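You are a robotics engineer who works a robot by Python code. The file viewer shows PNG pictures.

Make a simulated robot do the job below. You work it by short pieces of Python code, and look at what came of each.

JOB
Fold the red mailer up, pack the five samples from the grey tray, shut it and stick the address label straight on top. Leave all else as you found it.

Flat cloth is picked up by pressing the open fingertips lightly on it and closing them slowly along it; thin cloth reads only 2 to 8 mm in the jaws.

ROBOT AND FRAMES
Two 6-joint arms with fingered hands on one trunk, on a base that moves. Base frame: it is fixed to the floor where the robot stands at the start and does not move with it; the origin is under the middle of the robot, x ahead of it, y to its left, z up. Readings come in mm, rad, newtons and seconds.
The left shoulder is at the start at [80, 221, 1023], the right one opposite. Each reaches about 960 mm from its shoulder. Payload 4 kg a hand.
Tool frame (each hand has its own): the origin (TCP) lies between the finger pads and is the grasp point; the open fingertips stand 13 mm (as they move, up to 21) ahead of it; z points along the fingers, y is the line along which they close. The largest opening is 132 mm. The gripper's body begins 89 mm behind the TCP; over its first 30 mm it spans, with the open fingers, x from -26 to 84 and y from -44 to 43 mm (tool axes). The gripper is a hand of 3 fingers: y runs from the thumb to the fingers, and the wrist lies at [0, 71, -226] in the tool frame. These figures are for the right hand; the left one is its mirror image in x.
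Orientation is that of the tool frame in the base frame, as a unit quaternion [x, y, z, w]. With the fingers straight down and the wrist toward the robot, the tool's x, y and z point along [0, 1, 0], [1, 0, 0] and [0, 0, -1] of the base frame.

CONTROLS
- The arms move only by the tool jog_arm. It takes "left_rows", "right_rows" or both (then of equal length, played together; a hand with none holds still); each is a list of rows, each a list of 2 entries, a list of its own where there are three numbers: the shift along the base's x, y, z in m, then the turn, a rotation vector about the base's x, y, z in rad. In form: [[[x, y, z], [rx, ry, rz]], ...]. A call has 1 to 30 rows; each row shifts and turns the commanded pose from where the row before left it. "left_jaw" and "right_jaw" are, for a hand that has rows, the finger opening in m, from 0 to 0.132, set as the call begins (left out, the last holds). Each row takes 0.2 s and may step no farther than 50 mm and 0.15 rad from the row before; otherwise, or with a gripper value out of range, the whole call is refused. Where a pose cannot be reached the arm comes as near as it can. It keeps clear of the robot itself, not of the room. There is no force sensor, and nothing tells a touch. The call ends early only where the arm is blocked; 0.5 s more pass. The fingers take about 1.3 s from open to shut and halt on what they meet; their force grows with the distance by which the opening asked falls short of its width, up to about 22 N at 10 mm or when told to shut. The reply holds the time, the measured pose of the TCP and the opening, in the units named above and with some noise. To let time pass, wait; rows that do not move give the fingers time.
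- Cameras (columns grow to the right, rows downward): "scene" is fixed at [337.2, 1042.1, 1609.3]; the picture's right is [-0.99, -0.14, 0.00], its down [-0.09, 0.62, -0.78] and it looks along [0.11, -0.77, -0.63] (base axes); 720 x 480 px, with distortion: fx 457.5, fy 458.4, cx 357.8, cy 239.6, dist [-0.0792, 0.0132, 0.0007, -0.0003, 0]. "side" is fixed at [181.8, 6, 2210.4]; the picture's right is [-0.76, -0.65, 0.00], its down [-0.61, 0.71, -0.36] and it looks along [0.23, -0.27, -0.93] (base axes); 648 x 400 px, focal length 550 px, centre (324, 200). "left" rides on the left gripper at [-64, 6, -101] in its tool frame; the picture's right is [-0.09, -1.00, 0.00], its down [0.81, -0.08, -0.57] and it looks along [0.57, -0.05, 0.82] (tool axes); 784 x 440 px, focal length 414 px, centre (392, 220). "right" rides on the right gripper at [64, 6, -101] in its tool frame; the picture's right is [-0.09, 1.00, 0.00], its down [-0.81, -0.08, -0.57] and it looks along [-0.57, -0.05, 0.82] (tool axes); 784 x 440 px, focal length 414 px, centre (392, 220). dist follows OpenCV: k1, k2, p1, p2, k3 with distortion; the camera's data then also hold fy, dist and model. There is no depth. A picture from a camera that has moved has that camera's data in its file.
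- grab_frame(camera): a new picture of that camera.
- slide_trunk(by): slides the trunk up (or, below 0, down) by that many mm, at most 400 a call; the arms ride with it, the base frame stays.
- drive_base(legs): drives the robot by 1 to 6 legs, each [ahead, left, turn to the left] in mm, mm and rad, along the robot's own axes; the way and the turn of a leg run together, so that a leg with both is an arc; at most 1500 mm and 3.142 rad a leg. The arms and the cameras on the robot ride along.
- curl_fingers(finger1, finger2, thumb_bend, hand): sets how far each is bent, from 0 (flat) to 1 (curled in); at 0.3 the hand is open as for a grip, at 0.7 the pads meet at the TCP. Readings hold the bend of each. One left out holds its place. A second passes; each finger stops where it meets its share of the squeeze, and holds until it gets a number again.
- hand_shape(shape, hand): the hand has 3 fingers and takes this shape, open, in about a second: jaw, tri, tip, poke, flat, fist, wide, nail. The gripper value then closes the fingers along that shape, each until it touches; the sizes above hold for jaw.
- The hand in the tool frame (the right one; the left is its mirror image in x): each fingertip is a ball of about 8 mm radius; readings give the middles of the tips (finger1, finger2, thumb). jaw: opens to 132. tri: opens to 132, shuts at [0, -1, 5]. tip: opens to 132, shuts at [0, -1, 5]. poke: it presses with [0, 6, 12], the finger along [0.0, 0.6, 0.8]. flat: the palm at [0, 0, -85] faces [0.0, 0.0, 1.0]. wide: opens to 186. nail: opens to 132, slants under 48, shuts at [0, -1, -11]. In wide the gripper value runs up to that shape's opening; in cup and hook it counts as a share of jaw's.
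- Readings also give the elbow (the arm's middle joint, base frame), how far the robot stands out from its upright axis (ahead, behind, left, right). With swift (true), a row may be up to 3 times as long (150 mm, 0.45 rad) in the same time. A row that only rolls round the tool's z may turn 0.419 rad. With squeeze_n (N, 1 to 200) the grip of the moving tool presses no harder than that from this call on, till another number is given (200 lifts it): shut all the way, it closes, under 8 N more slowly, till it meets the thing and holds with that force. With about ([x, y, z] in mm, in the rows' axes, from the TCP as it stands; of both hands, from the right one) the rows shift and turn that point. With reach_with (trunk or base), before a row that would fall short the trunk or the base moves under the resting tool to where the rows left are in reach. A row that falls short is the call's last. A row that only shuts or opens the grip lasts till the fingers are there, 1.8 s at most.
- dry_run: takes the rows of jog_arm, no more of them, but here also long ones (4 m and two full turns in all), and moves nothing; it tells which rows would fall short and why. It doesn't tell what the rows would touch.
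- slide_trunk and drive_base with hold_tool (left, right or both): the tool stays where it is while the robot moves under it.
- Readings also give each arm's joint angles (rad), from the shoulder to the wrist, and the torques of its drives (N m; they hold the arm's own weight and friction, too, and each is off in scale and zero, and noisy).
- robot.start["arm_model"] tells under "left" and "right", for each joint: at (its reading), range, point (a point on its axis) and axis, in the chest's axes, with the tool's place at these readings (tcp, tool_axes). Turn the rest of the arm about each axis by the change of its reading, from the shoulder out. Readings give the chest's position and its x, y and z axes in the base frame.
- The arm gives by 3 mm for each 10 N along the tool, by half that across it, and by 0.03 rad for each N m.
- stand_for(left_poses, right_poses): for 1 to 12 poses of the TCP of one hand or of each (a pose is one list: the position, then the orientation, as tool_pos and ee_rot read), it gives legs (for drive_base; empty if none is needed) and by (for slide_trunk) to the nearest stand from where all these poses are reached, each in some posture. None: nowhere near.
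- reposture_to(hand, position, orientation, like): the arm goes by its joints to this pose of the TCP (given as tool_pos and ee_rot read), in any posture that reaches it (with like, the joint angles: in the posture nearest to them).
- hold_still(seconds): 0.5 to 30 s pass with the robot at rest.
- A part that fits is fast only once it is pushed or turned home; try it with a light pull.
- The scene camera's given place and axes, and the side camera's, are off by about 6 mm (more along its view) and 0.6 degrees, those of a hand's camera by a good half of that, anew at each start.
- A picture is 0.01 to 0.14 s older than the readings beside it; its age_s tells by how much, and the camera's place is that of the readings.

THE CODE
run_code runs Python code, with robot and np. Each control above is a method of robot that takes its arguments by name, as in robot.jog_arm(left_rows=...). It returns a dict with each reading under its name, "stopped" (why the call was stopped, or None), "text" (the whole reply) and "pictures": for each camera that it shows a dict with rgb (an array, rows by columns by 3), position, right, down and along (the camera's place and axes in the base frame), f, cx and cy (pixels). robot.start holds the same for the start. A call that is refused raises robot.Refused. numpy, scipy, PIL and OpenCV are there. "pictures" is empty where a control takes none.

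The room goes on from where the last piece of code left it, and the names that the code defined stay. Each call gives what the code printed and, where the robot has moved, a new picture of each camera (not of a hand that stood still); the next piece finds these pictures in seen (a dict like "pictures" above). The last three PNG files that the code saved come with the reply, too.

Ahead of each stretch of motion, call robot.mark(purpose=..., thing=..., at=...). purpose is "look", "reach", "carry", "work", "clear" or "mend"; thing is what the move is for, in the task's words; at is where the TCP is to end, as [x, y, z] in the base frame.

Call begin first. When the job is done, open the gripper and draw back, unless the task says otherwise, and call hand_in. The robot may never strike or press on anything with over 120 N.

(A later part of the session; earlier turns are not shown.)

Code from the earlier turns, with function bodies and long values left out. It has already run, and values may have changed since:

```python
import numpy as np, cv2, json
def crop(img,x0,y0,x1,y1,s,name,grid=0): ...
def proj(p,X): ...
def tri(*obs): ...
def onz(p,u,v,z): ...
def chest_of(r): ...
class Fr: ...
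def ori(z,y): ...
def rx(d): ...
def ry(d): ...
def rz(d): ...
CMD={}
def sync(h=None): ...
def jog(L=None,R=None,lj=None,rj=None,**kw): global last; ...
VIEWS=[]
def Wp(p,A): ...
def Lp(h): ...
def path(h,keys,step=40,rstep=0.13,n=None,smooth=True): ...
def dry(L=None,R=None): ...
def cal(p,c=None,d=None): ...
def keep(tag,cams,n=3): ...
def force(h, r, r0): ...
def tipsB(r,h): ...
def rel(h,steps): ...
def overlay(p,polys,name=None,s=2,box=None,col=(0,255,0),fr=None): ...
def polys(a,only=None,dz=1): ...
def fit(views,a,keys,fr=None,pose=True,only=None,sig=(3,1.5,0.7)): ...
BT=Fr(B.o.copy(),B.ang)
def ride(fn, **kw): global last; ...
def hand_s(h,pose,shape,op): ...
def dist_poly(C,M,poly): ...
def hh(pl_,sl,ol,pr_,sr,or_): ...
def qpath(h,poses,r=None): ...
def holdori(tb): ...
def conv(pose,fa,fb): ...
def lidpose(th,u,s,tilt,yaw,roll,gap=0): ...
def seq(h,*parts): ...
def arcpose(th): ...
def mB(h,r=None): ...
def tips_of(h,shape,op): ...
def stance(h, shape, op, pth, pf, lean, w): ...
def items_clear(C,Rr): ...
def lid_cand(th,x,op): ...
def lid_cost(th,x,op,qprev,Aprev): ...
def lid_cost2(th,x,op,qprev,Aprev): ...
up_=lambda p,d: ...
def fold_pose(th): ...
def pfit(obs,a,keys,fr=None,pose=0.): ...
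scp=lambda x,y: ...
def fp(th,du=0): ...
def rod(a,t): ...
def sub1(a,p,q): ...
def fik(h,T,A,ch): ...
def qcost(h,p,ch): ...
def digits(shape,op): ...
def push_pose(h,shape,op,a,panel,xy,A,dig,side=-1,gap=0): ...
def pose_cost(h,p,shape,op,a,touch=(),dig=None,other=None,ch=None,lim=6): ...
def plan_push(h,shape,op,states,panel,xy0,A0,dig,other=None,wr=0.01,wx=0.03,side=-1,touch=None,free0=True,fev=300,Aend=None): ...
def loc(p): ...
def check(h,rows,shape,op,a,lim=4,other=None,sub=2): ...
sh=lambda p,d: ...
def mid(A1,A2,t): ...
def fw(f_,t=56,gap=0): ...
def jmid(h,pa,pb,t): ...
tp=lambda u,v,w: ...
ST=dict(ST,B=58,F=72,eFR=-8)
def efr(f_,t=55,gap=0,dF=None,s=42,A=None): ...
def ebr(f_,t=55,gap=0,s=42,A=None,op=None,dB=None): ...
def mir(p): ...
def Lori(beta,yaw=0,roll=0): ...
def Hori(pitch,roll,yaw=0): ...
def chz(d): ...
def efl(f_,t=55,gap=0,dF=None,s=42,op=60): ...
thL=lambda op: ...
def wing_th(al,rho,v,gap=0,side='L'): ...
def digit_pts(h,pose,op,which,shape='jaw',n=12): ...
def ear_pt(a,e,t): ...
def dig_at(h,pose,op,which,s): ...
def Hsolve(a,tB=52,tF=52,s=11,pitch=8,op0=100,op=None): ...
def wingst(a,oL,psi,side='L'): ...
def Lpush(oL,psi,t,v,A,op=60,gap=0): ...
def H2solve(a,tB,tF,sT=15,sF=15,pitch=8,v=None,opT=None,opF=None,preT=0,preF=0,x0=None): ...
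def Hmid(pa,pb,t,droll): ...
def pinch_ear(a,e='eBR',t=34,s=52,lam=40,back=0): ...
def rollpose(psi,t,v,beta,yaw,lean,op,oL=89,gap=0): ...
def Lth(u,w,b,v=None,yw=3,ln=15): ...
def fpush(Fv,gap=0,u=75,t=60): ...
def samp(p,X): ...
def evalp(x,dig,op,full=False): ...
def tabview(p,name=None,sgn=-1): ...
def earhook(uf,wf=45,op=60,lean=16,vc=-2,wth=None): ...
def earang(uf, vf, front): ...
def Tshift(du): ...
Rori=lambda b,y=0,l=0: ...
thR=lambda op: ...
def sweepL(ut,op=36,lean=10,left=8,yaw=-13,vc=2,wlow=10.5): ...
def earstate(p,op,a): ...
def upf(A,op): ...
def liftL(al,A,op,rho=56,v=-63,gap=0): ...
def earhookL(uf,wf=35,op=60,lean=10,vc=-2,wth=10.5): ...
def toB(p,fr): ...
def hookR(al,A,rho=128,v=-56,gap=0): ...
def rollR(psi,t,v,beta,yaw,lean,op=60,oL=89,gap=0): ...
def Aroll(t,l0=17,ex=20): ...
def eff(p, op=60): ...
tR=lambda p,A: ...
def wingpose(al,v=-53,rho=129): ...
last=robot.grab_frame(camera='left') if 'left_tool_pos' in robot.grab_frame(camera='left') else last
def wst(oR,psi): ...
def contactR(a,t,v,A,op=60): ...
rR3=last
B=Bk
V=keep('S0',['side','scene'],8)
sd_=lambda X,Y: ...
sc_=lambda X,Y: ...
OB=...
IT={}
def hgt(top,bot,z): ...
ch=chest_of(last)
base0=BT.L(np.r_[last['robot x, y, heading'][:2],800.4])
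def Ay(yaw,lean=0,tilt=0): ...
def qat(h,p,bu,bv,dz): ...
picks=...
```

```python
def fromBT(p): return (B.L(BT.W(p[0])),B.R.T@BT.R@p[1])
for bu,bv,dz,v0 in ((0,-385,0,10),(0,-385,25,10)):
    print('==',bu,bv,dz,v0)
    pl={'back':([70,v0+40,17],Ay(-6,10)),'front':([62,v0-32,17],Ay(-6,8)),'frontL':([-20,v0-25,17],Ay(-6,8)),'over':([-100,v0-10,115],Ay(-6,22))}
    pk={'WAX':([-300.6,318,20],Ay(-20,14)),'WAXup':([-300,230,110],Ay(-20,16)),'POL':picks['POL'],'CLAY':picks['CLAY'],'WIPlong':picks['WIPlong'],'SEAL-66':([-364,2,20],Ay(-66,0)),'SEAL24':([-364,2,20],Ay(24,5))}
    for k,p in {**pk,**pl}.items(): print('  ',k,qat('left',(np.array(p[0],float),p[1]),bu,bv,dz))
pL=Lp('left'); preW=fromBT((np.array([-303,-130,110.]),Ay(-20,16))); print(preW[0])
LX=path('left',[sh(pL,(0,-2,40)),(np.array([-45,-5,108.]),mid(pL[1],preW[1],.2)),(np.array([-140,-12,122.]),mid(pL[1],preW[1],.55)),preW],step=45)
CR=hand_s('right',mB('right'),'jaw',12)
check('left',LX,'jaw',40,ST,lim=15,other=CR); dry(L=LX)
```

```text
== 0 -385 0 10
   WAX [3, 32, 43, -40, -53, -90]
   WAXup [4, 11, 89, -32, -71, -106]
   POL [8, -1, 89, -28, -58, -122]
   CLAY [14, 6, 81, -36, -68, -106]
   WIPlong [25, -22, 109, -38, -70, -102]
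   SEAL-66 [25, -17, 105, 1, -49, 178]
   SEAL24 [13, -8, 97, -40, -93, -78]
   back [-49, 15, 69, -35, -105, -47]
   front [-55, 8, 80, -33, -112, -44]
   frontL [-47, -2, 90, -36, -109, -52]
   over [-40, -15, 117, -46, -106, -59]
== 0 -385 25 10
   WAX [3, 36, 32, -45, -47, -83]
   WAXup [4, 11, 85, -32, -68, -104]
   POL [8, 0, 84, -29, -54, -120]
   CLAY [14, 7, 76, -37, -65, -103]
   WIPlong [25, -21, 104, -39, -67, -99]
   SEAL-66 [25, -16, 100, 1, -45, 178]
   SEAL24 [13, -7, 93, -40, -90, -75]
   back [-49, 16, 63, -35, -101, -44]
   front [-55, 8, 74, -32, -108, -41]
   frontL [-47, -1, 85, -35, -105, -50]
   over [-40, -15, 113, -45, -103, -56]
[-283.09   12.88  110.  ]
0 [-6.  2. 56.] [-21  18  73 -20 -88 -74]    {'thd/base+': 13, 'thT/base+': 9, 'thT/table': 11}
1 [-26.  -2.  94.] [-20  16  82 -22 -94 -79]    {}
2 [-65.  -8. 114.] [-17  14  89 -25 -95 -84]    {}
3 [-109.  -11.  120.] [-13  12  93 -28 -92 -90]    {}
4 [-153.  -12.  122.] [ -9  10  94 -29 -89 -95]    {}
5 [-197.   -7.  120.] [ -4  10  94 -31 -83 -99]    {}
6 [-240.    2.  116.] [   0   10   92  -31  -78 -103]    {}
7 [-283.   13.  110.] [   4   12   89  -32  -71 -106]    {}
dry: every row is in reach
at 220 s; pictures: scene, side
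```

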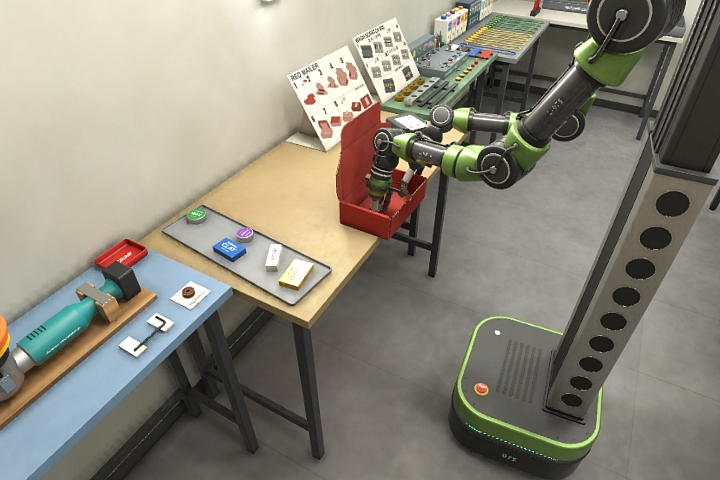

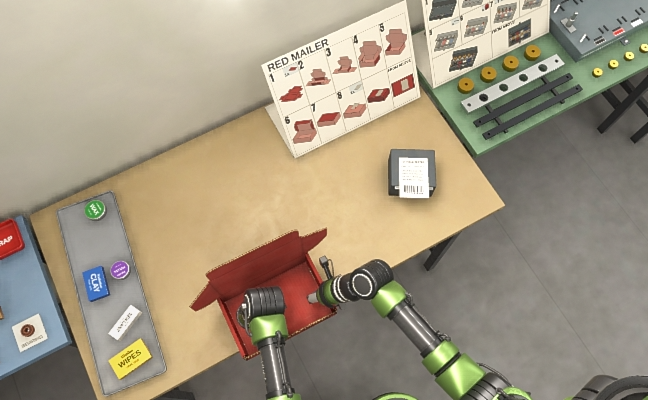

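```python
robot.mark(purpose='clear',thing='red mailer',at=LX[-1][0].round().tolist())
jog(L=LX,R=rel('right',[(0,0,3),(1,0,7.5)]),lj=40)
print(force('right',last,rR3),tipsB(last,'right'))
robot.mark(purpose='carry',thing='red mailer',at=(CMD['right'][0]+BT.R@[48,183,0]).round().tolist())
b0=np.array(last['robot x, y, heading']); Bp=B
ride(robot.drive_base,legs=[[183,-48,0]])
sync(); b1=np.array(last['robot x, y, heading'])
B=Fr(Bp.o+np.r_[b1[:2]-b0[:2],0],Bp.ang+b1[2]-b0[2])
print(force('right',last,rR3),tipsB(last,'right'),BT.L(np.r_[b1[:2],800]))
V=keep('P0',['side','scene','left','right'])
F_,a_=fit([V['side'],V['scene']],ST,['lid'],only=['lid','tuck','dR','dL'])
overlay(V['side'],polys(a_),'o1.png',4,(170,130,400,330),fr=F_); print(BT.L(F_.o),np.degrees(F_.ang-BT.ang))
```

```text
left n 8 at [-283.    12.5  109.4] err [ 0.1 -0.4 -0.6] rot err [-0.0, -0.001, 0.001] w 40.2
right n 8 at [132.1 -13.3  25.7] err [-0.5 -0.1 -1.3] rot err [0.002, -0.003, -0.002] w 11.8
["left joints allow a turn about the tool's z of: [0.873, -1.396]", "right joints allow a turn about the tool's z of: [1.047, -5.061]"]
[ 3.1  1.5 -2. ] [[129.3  -0.5  26.1]
 [128.8 -24.   19.4]
 [108.9 -12.6  24.1]]
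stopped None [ 38.8  -62.    -0.29] [('left', array([-3.5, -1.9,  0.2])), ('right', array([-3.9, -2.1, -0.1]))]
[ 3.1  1.2 -0.9] [[125.9  -2.5  27.3]
 [125.4 -25.9  20.6]
 [105.5 -14.6  25.4]] [  47.93 -562.54   -0.41]
fit [-7.6 -3.9] yaw 1.1 {'lid': np.float64(1.2)} -148.5
[20.27  6.84  0.  ] -5.048146983217684
at 225 s; pictures: scene, right, left, side, o1.png
```

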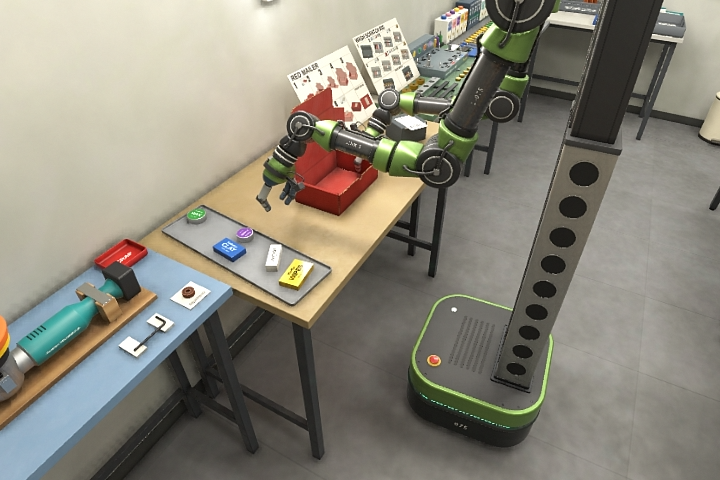

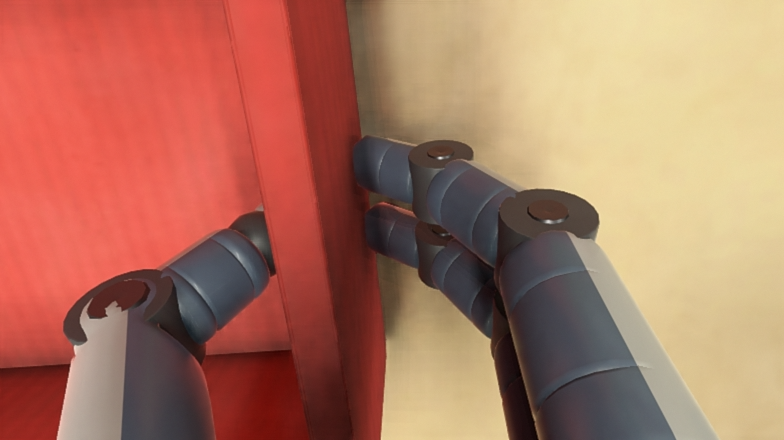

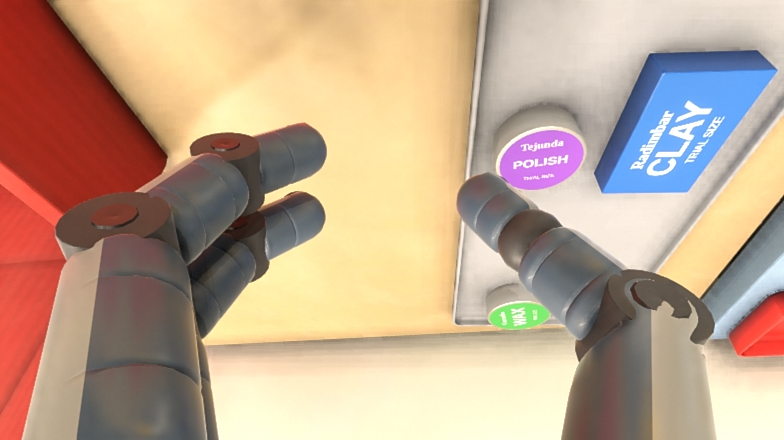

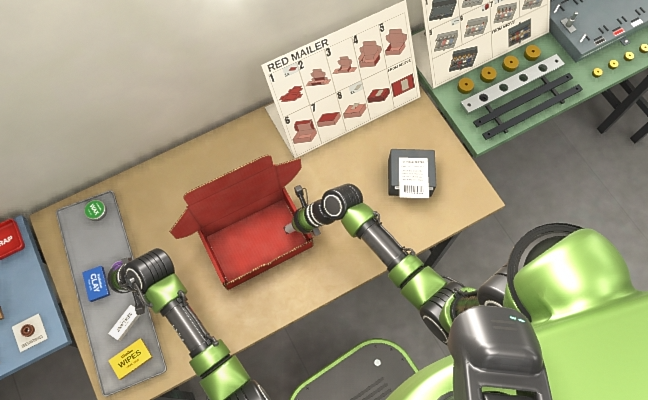

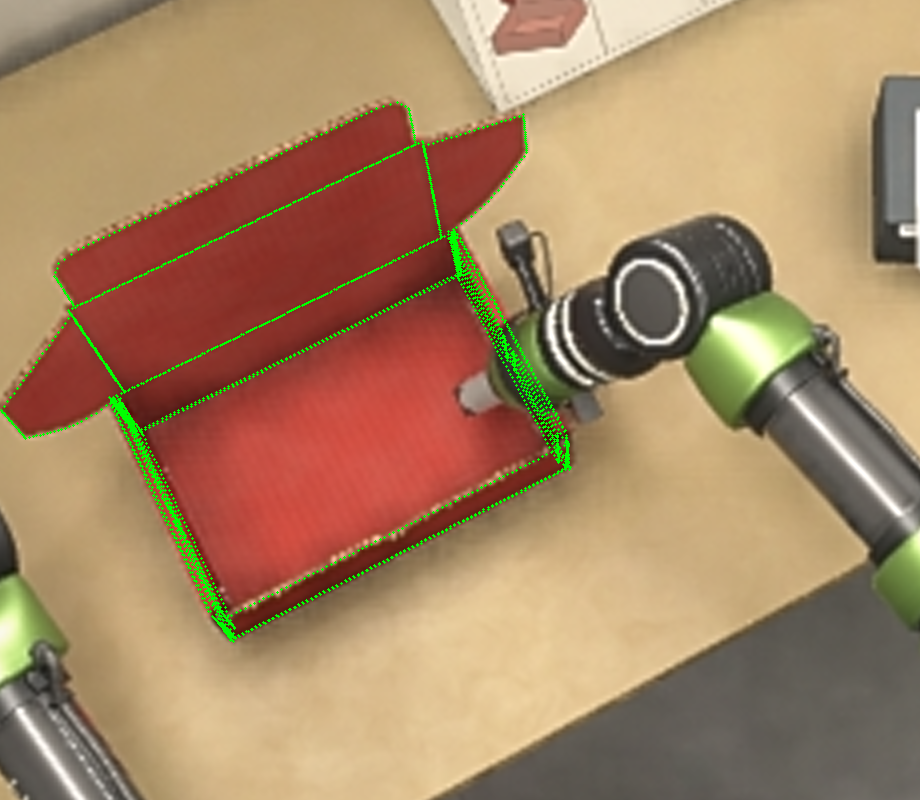

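```python
B=Fr(F_.W([1.5,0,0]),F_.ang-np.radians(0.3))
def toBT(p): return (BT.L(B.W(p[0])),BT.R.T@B.R@p[1])
parkR=fromBT((np.array([365,-190,140.]),Ay(0,17)))
robot.mark(purpose='clear',thing='red mailer',at=Wp(*parkR)[0].round().tolist())
jog(R=rel('right',[(0,0,0),(0,0,0),(2,0,25),(3,0,40)]),rj=56)
V=keep('P1',['side','scene','right'],5)
print(tipsB(last,'right'))
overlay(V['right'],polys(ST),'o2.png',2);
crop(V['scene']['rgb'],285,130,385,220,8,'c1.png')
```

```text
right n 4 at [140.4 -12.4  92. ] err [0.7 0.9 0.1] rot err [0.004, 0.003, 0.0] w 56.0
["right joints allow a turn about the tool's z of: [1.047, -1.222]"]
[[175.5   0.1  89.7]
 [175.6 -22.6  83.7]
 [102.9 -11.6  87.9]]
at 228 s; pictures: scene, right, side, o2.png, c1.png
```

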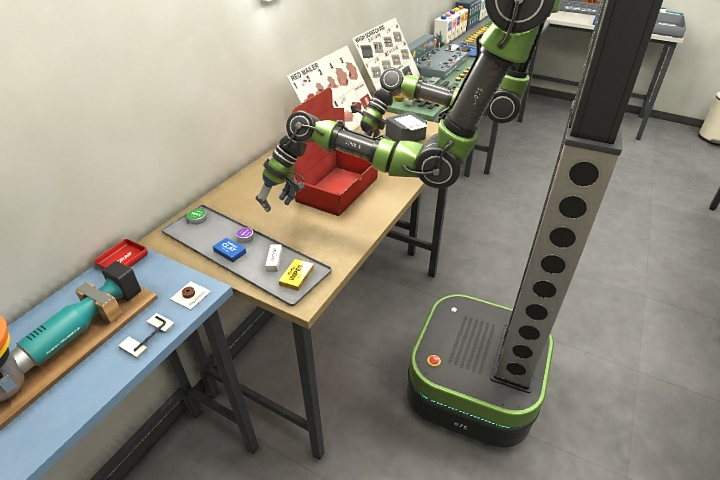

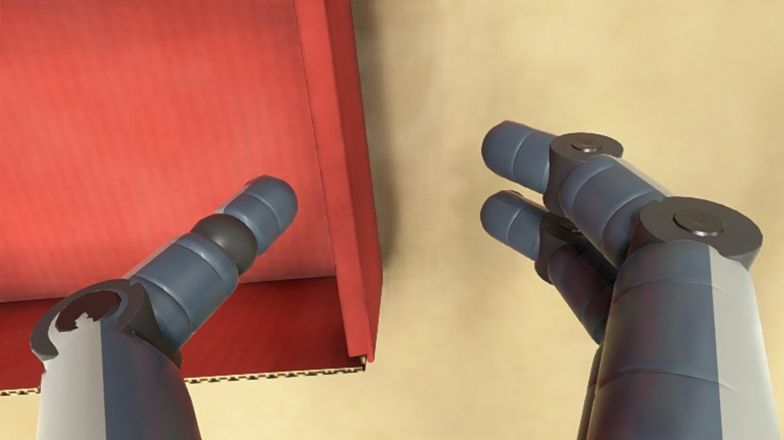

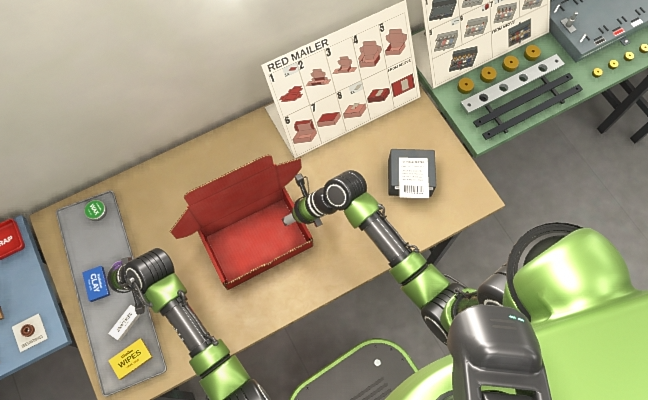

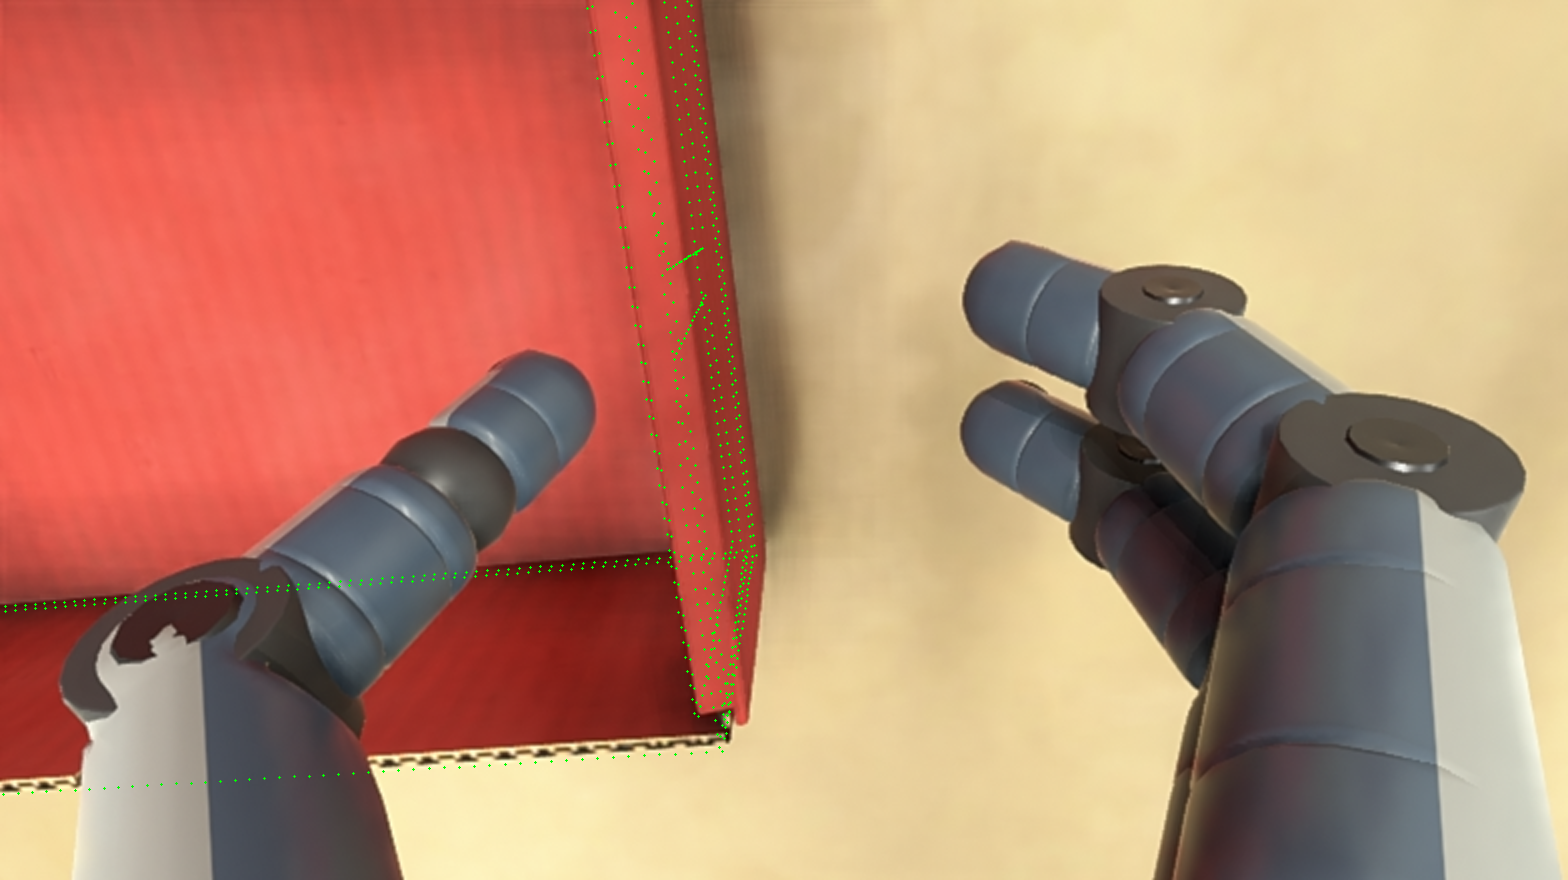

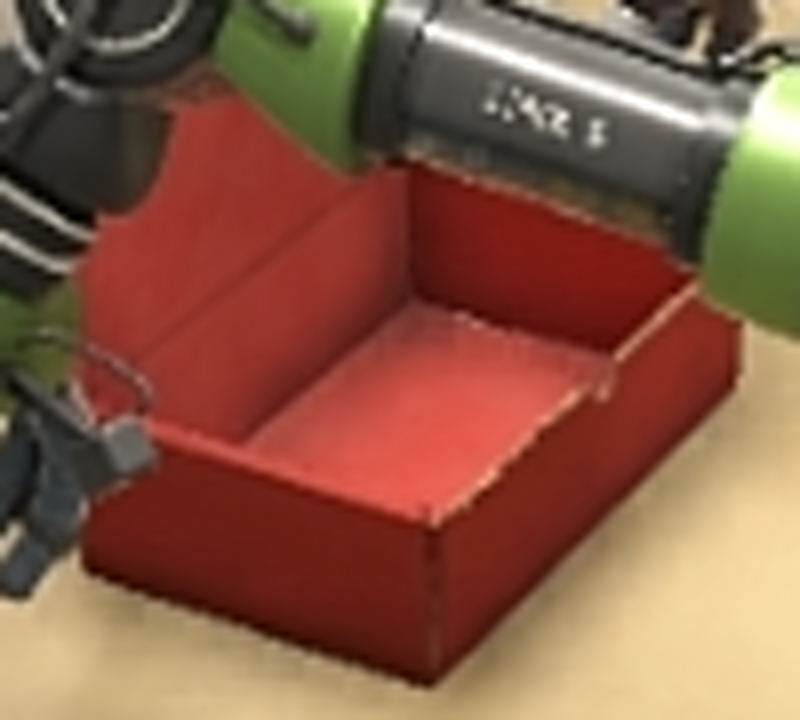

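```python
pR=Lp('right')
RX=path('right',[(pR[0]+[25,-15,28],pR[1]),parkR],step=48)
if dry(R=RX):
    jog(R=RX)
    robot.mark(purpose='reach',thing='WAX sample',at=BT.W([-300.6,318,20]).round().tolist())
    ride(robot.drive_base,legs=[[177,46,0]]); sync()
    print(BT.L(np.r_[last['robot x, y, heading'][:2],800]),[BT.L(CMD[h][0]).round() for h in ('left','right')])
    V=keep('P2',['side','scene','left','right'],5)
```

```text
dry: every row is in reach
right n 6 at [ 359.7 -162.9  139.9] err [-0.4  1.  -0.1] rot err [0.001, 0.002, 0.001] w 56.0
["right joints allow a turn about the tool's z of: [0.698, 0.0]"]
stopped None [221.7  -64.6   -0.29] [('left', array([ 1.9, -0.2,  0.7])), ('right', array([ 1. ,  1.4, -0. ]))]
[  -1.36 -386.39   -0.41] [array([-301.,  228.,  111.]), array([318., -14., 140.])]
at 232 s; pictures: scene, right, left, side
```

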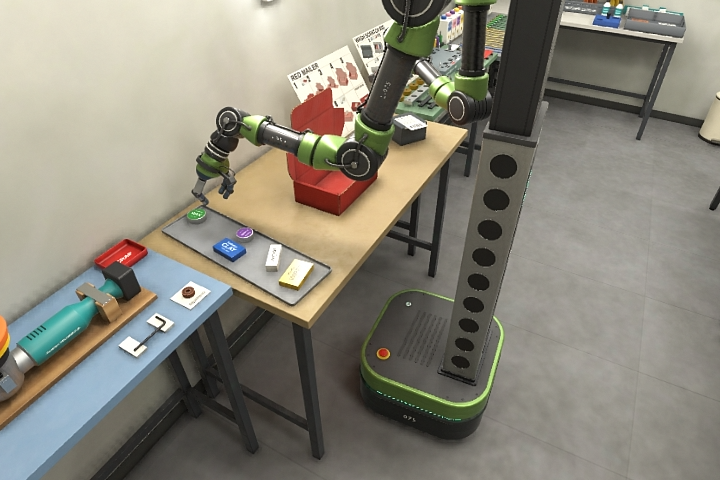

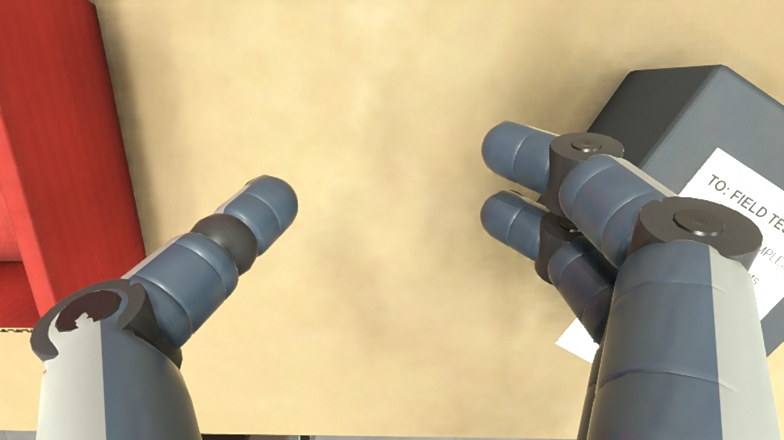

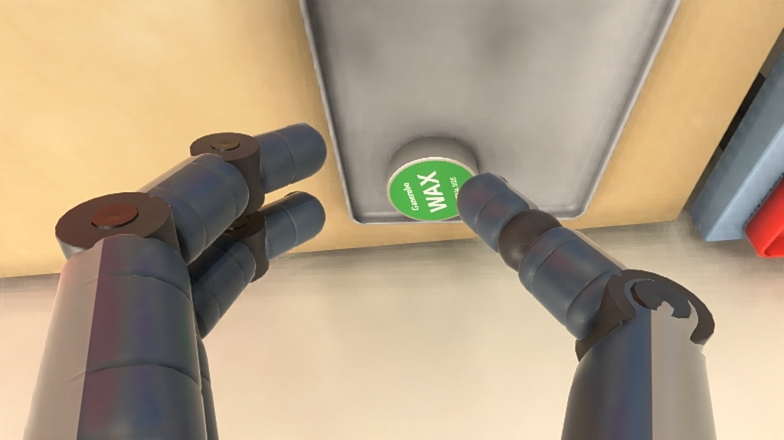

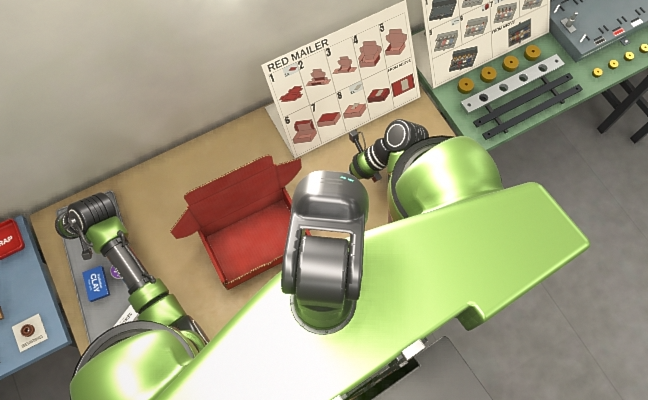

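```python
def circ(c,r,w): t=np.linspace(0,2*np.pi,40); return np.c_[c[0]+r*np.cos(t),c[1]+r*np.sin(t),np.full(40,w)]
def rect(c,a,b,ang,w):
    R_=rz(ang)[:2,:2]; return np.array([[*(np.array(c[:2])+R_@[sx*a/2,sy*b/2]),w] for sx,sy in ((1,1),(-1,1),(-1,-1),(1,-1),(1,1))])
def zoom(p,polys_,name,s,box,fr):
    overlay(p,polys_,name,s,box,col=(255,0,0),fr=fr)
zoom(V['left'],[circ((-300.6,318),27,23.5),circ((-300.6,318),27,4)],'o1.png',8,(370,120,500,240),BT)
pP=cal([p for p in VIEWS if p.get('tag')=='P0' and p['cam']=='left'][0])
zoom(pP,[circ((-315.6,130.8),24.5,23),circ((-315.6,130.8),24.5,4),rect((-384,134.2),49,79.6,-11.6,20),rect((-384,134.2),49,79.6,-11.6,4)],'o2.png',5,(470,30,784,210),BT)
```

```text
at 232 s; pictures: o1.png, o2.png
```

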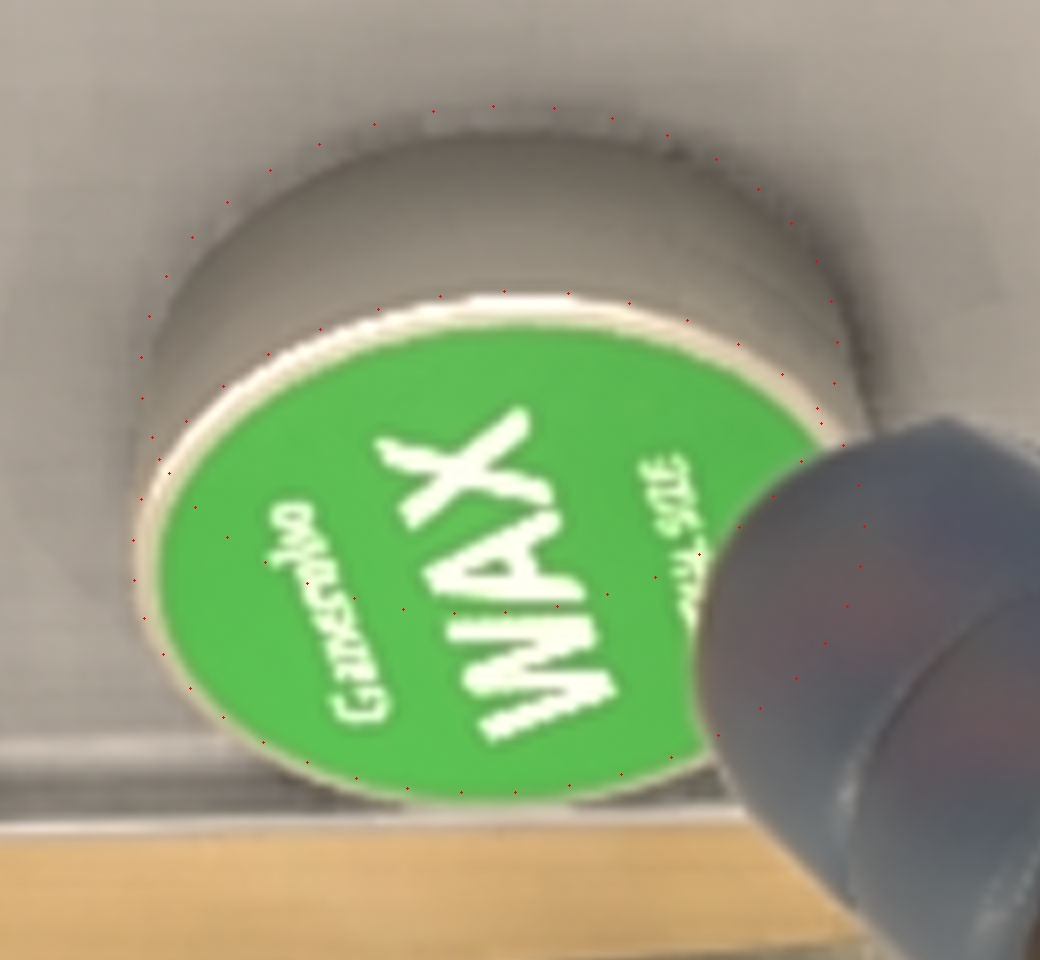

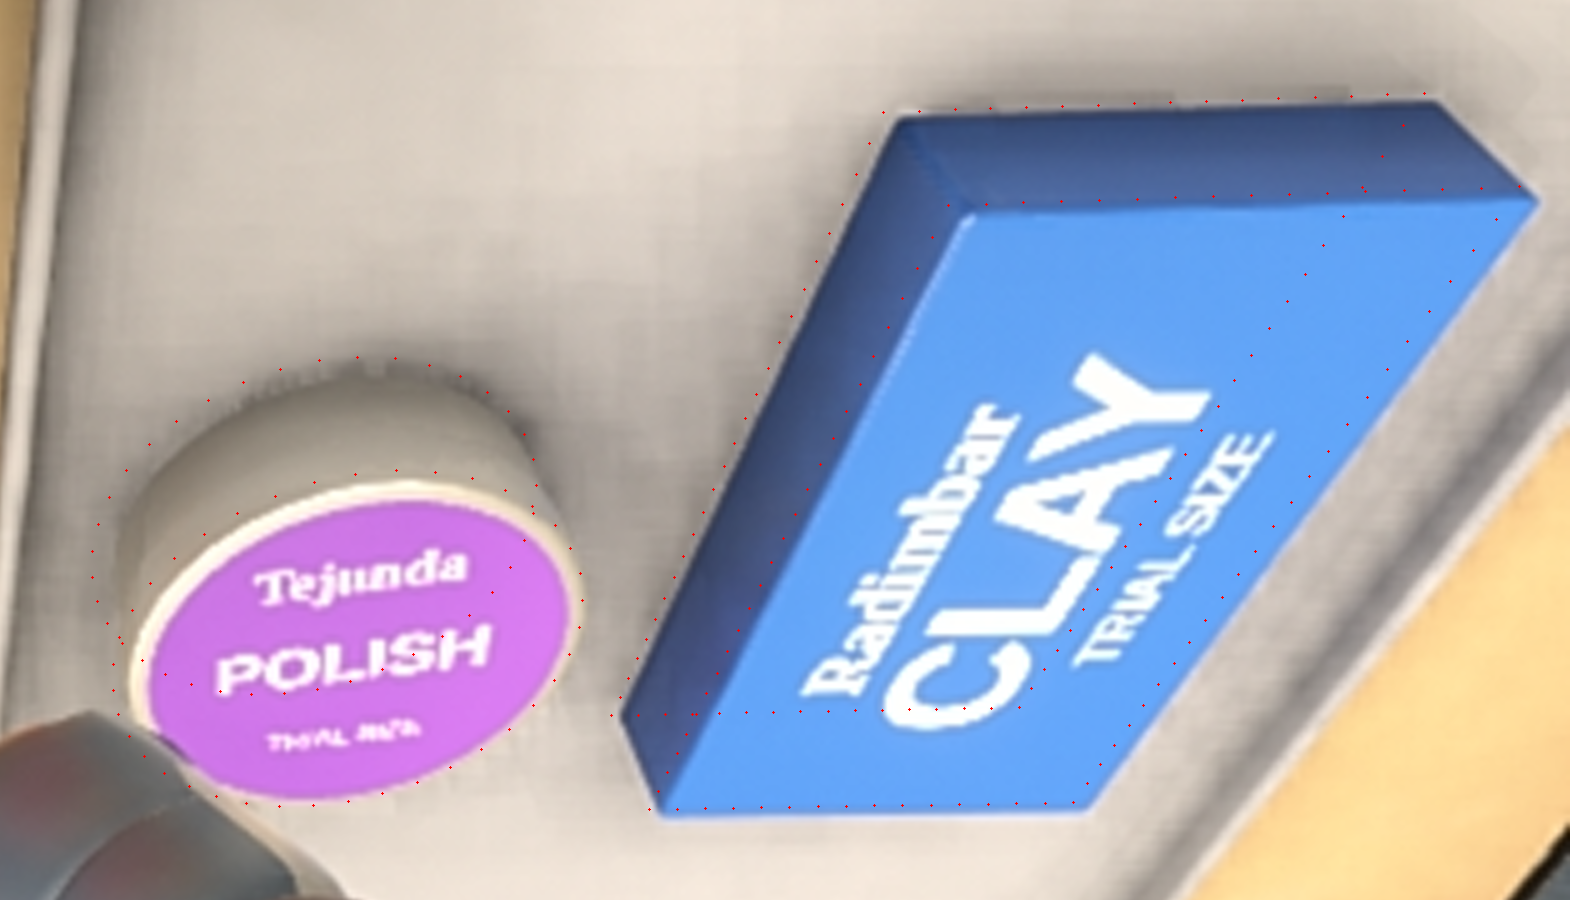

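```python
ch=chest_of(last)
def BTp(u,v,w,A): return fromBT((np.array([u,v,w],float),A))
A_w=Ay(-45,7)
gW=BTp(-301.5,319,21.5,A_w)
LX=path('left',[BTp(-301.5,303,70,Ay(-40,10)),BTp(-301.5,318,40,A_w),gW],step=30)+[Wp(*gW)]
check('left',LX,'jaw',65,ST,lim=15)
if dry(L=LX):
    jog(L=LX[:-1],lj=65); rL0=last
    print(BT.L(B.W(tipsB(last,'left'))).round(1))
    V=keep('W0',['left'],3)
    zoom(V['left'],[circ((-301.5,319),27.5,23)],'o1.png',2,None,BT)
```

```text
0 [-345.  217.  101.] [   5   16   81  -30  -67 -111]    {}
1 [-347.  243.   88.] [   5   21   73  -28  -62 -116]    {}
2 [-349.  262.   73.] [   5   25   64  -26  -56 -122]    {}
3 [-351.  277.   50.] [   5   30   52  -27  -49 -124]   tray -4 {}
4 [-351.  281.   22.] [   5   34   41  -30  -43 -121]   tray -32 {'f1d/table': 13, 'f1T/table': 7, 'f2T/table': 10, 'thT/table': 10}
5 [-351.  281.   22.] [   5   34   41  -30  -43 -121]   tray -32 {'f1d/table': 13, 'f1T/table': 7, 'f2T/table': 10, 'thT/table': 10}
dry: every row is in reach
left n 5 at [-350.6  281.3   21.2] err [ 0.4  0.5 -0.3] rot err [-0.003, -0.003, -0.002] w 64.2
["left joints allow a turn about the tool's z of: [0.524, -0.524]"]
[[-281.   282.7   14.9]
 [-263.9  299.7   18. ]
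 [-329.4  348.3   16.6]]
at 235 s; pictures: scene, left, side, o1.png
```

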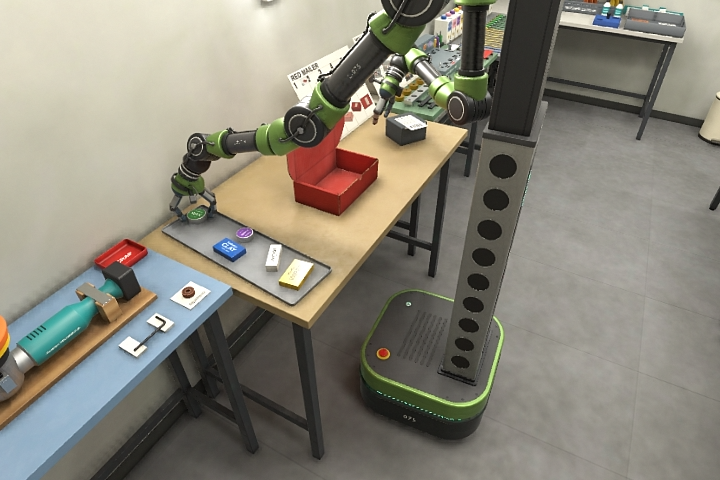

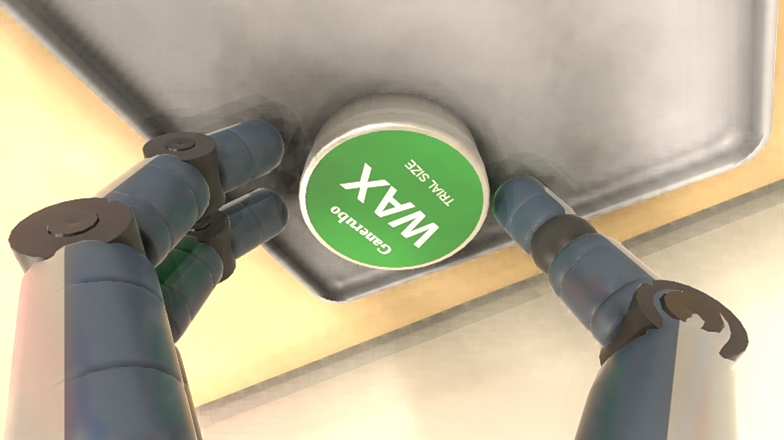

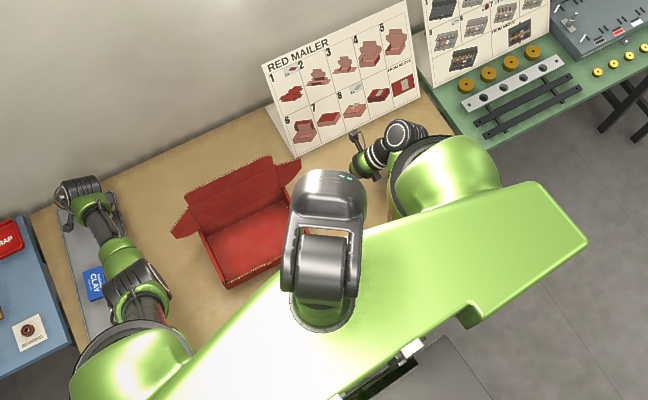

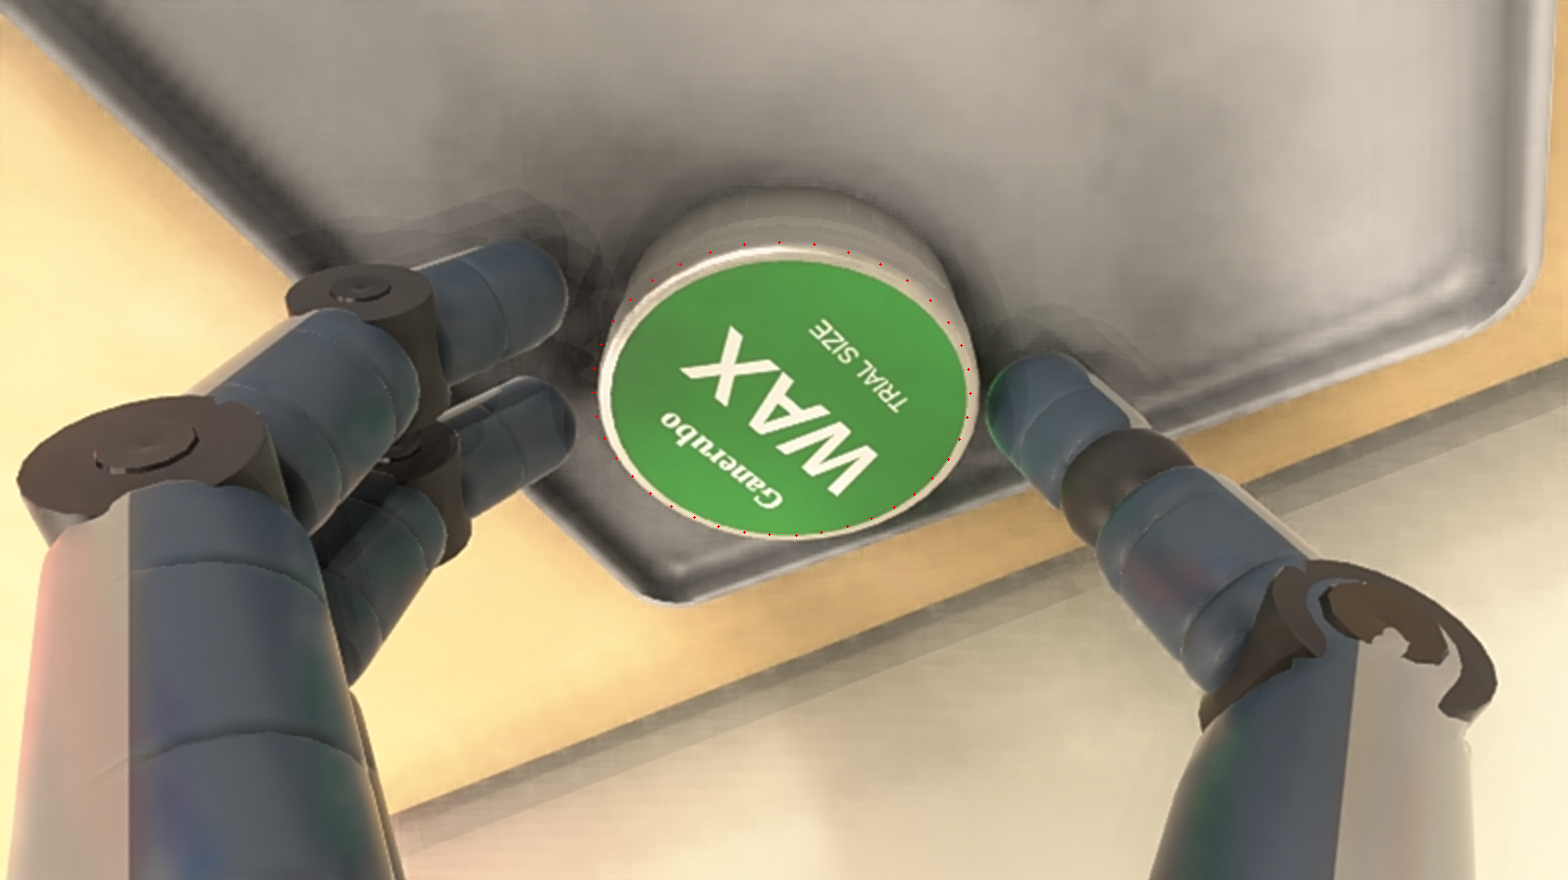

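```python
jog(lj=0); print(last['left_fingertips'],force('left',last,rL0))
ST.update(F=86)
Bp_=lambda u,v,w,A:(np.array([u,v,w],float),A)
def carry_keys(g,Ag,place,Apl,via=()):
    u,v,w=place
    return [sh(g,(0,-2,22))]+list(via)+[Bp_(-150,-28,122,Ay(-8,24)),Bp_(min(u-25,0),min(v,-5),112,Ay(0,21)),Bp_(u,min(v,25)-2 if v>0 else v,70,mid(Ay(0,21),Apl,.6)),Bp_(u,v,w+16,Apl)]
plW=(40,43,19.0); A_pl=Ay(0,7)
LXW=path('left',carry_keys(gW,A_w,plW,A_pl,[BTp(-303,250,95,Ay(-38,14)),BTp(-280,80,122,Ay(-24,22))]),step=48)
CR=hand_s('right',mB('right'),'jaw',56)
check('left',LXW+[Wp(*Bp_(*plW,A_pl))],'jaw',54,ST,lim=14,other=CR); dry(L=LXW+[Wp(*Bp_(*plW,A_pl))])
```

```text
left n 1 at [-351.   281.3   20.8] err [-0.   0.5 -0.7] rot err [-0.003, -0.003, -0.002] w 48.3
["left joints allow a turn about the tool's z of: [0.524, -0.524]"]
[[-11.9, 33.3, 5.5], [12.2, 32.6, 6.0], [0.1, -32.0, 3.4]] [ 0.8 -0.9  1.8]
0 [-351.  267.   62.] [   5   26   61  -25  -53 -126]   tray 7 {}
1 [-348.  229.   88.] [   7   17   77  -22  -59 -126]    {}
2 [-342.  187.  102.] [   7   10   90  -22  -63 -124]    {}
3 [-334.  143.  111.] [   7    2  100  -23  -65 -120]    {}
4 [-324.  100.  118.] [   7   -5  109  -24  -67 -117]    {}
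5 [-312.   56.  122.] [   6  -13  116  -26  -67 -111]    {}
6 [-287.   19.  122.] [   1  -20  122  -31  -69 -102]    {}
7 [-249.   -4.  122.] [ -9 -24 124 -37 -74 -90]    {}
8 [-206.  -19.  122.] [-21 -25 125 -42 -83 -78]    {}
9 [-161.  -27.  122.] [-33 -23 124 -45 -93 -68]    {}
10 [-116.  -27.  121.] [ -42  -18  120  -46 -102  -61]    {}
11 [-71. -21. 119.] [ -49  -12  115  -46 -109  -56]    {}
12 [-27. -13. 116.] [ -53   -5  108  -46 -114  -52]    {}
13 [ 14.   2. 106.] [ -54    2   99  -43 -117  -49]    {}
14 [39. 21. 74.] [ -52    9   86  -39 -115  -49]    {}
15 [40. 43. 35.] [ -48   15   72  -35 -110  -50]    {'wrist/lid+': 9, 'wrist/tuck+': 2, 'wrist/dR+': 12}
16 [40. 43. 19.] [ -48   16   69  -34 -107  -48]    {'f1T/base+': 3, 'f2T/base+': 6, 'thT/base+': 5, 'wrist/lid+': 4, 'wrist/tuck+': 2, 'wrist/dR+': 6, 'f1T/table': 5, 'f1d/base+': 8, 'f2d/base+': 11, 'thd/base+': 11, 'f1d/table': 10, 'f2d/table': 13, 'f2T/table': 8, 'thd/table': 13, 'thT/table': 7}
dry: left hand would fall short: row 14 (row 14: joint 5 at its end (1 is at the shoulder); short by 22.0 mm and 0.035 rad; another posture of the arm reaches the last pose; with reach_with the robot looks for a place from which the rows are in reach)
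left fingertips at the last pose, as now bent (base frame): [[596.0, -277.0, 813.0], [618.0, -286.0, 816.0], [631.0, -221.0, 816.0]]
at 236 s; pictures: scene, left, side
```

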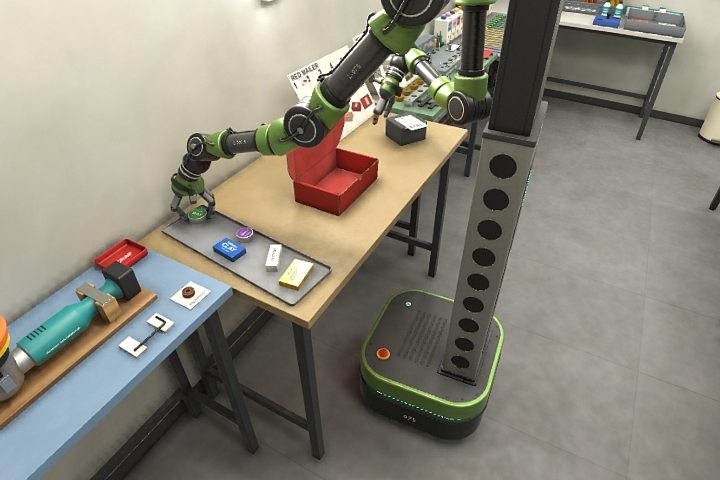

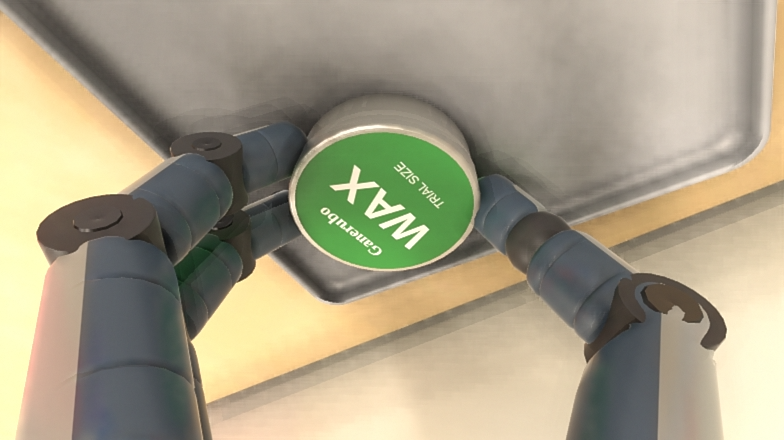

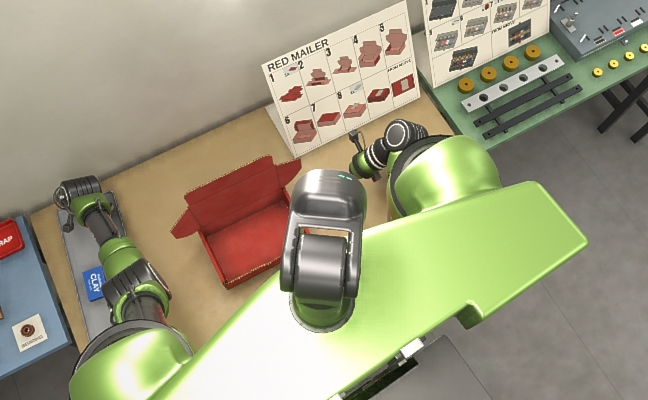

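```python
def carry_keys(g,place,Apl,via=()):
    u,v,w=place
    return [sh(g,(0,-2,22))]+list(via)+[Bp_(-160,-22,124,Ay(-16,22,4)),Bp_(min(u-35,-15),min(v,-5),114,Ay(-14,20,9)),Bp_(u-4,min(v,22) if v>0 else v,68,mid(Ay(-14,20,9),Apl,.6)),Bp_(u,v,w+16,Apl)]
plW=(40,41,19.3); A_pl=Ay(-12,8)
LXW=path('left',carry_keys(gW,plW,A_pl,[BTp(-303,250,95,Ay(-38,14)),BTp(-280,80,122,Ay(-28,20))]),step=48)
check('left',LXW+[Wp(*Bp_(*plW,A_pl))],'jaw',54,ST,lim=14,other=CR)
if dry(L=LXW+[Wp(*Bp_(*plW,A_pl))]):
    robot.mark(purpose='carry',thing='WAX sample',at=B.W(plW).round().tolist())
    jog(L=LXW); rL0=last
    V=keep('W1',['left','scene'],3)
    overlay(V['left'],polys(ST),'o1.png',2);
```

```text
0 [-351.  265.   64.] [   6   25   62  -25  -53 -126]   tray 9 {}
1 [-348.  225.   90.] [   7   17   79  -22  -59 -126]    {}
2 [-341.  180.  104.] [   7    9   92  -22  -63 -124]    {}
3 [-332.  134.  112.] [   7    1  102  -22  -66 -122]    {}
4 [-321.   88.  119.] [   7   -7  111  -23  -67 -119]    {}
5 [-306.   43.  122.] [   6  -15  118  -25  -67 -115]    {}
6 [-273.   10.  123.] [   0  -21  123  -28  -69 -107]    {}
7 [-229.   -9.  124.] [-10 -24 125 -33 -74 -96]    {}
8 [-183.  -20.  124.] [-21 -24 126 -37 -81 -85]    {}
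9 [-135.  -22.  124.] [-32 -22 124 -38 -89 -77]    {}
10 [-88. -19. 122.] [-39 -17 121 -39 -95 -71]    {}
11 [-41. -12. 118.] [-45 -12 116 -38 -99 -67]    {}
12 [  3.   3. 107.] [ -48   -5  108  -38 -102  -64]    {}
13 [33. 19. 74.] [ -50    4   94  -38 -104  -61]    {}
14 [40. 41. 35.] [ -49   12   77  -38 -103  -59]    {}
15 [40. 41. 19.] [ -49   12   73  -38 -101  -58]    {'f1T/base+': 3, 'thT/base+': 5, 'f1T/table': 5, 'f1d/base+': 9, 'f2d/base+': 12, 'f2T/base+': 6, 'thd/base+': 11, 'f1d/table': 11, 'f2d/table': 14, 'f2T/table': 8, 'thd/table': 13, 'thT/table': 7}
dry: every row is in reach
left n 15 at [39.2 42.2 34.3] err [-0.8  1.2 -1. ] rot err [0.0, 0.003, -0.002] w 47.9
["left joints allow a turn about the tool's z of: [1.92, -0.524]"]
at 240 s; pictures: scene, left, side, o1.png
```

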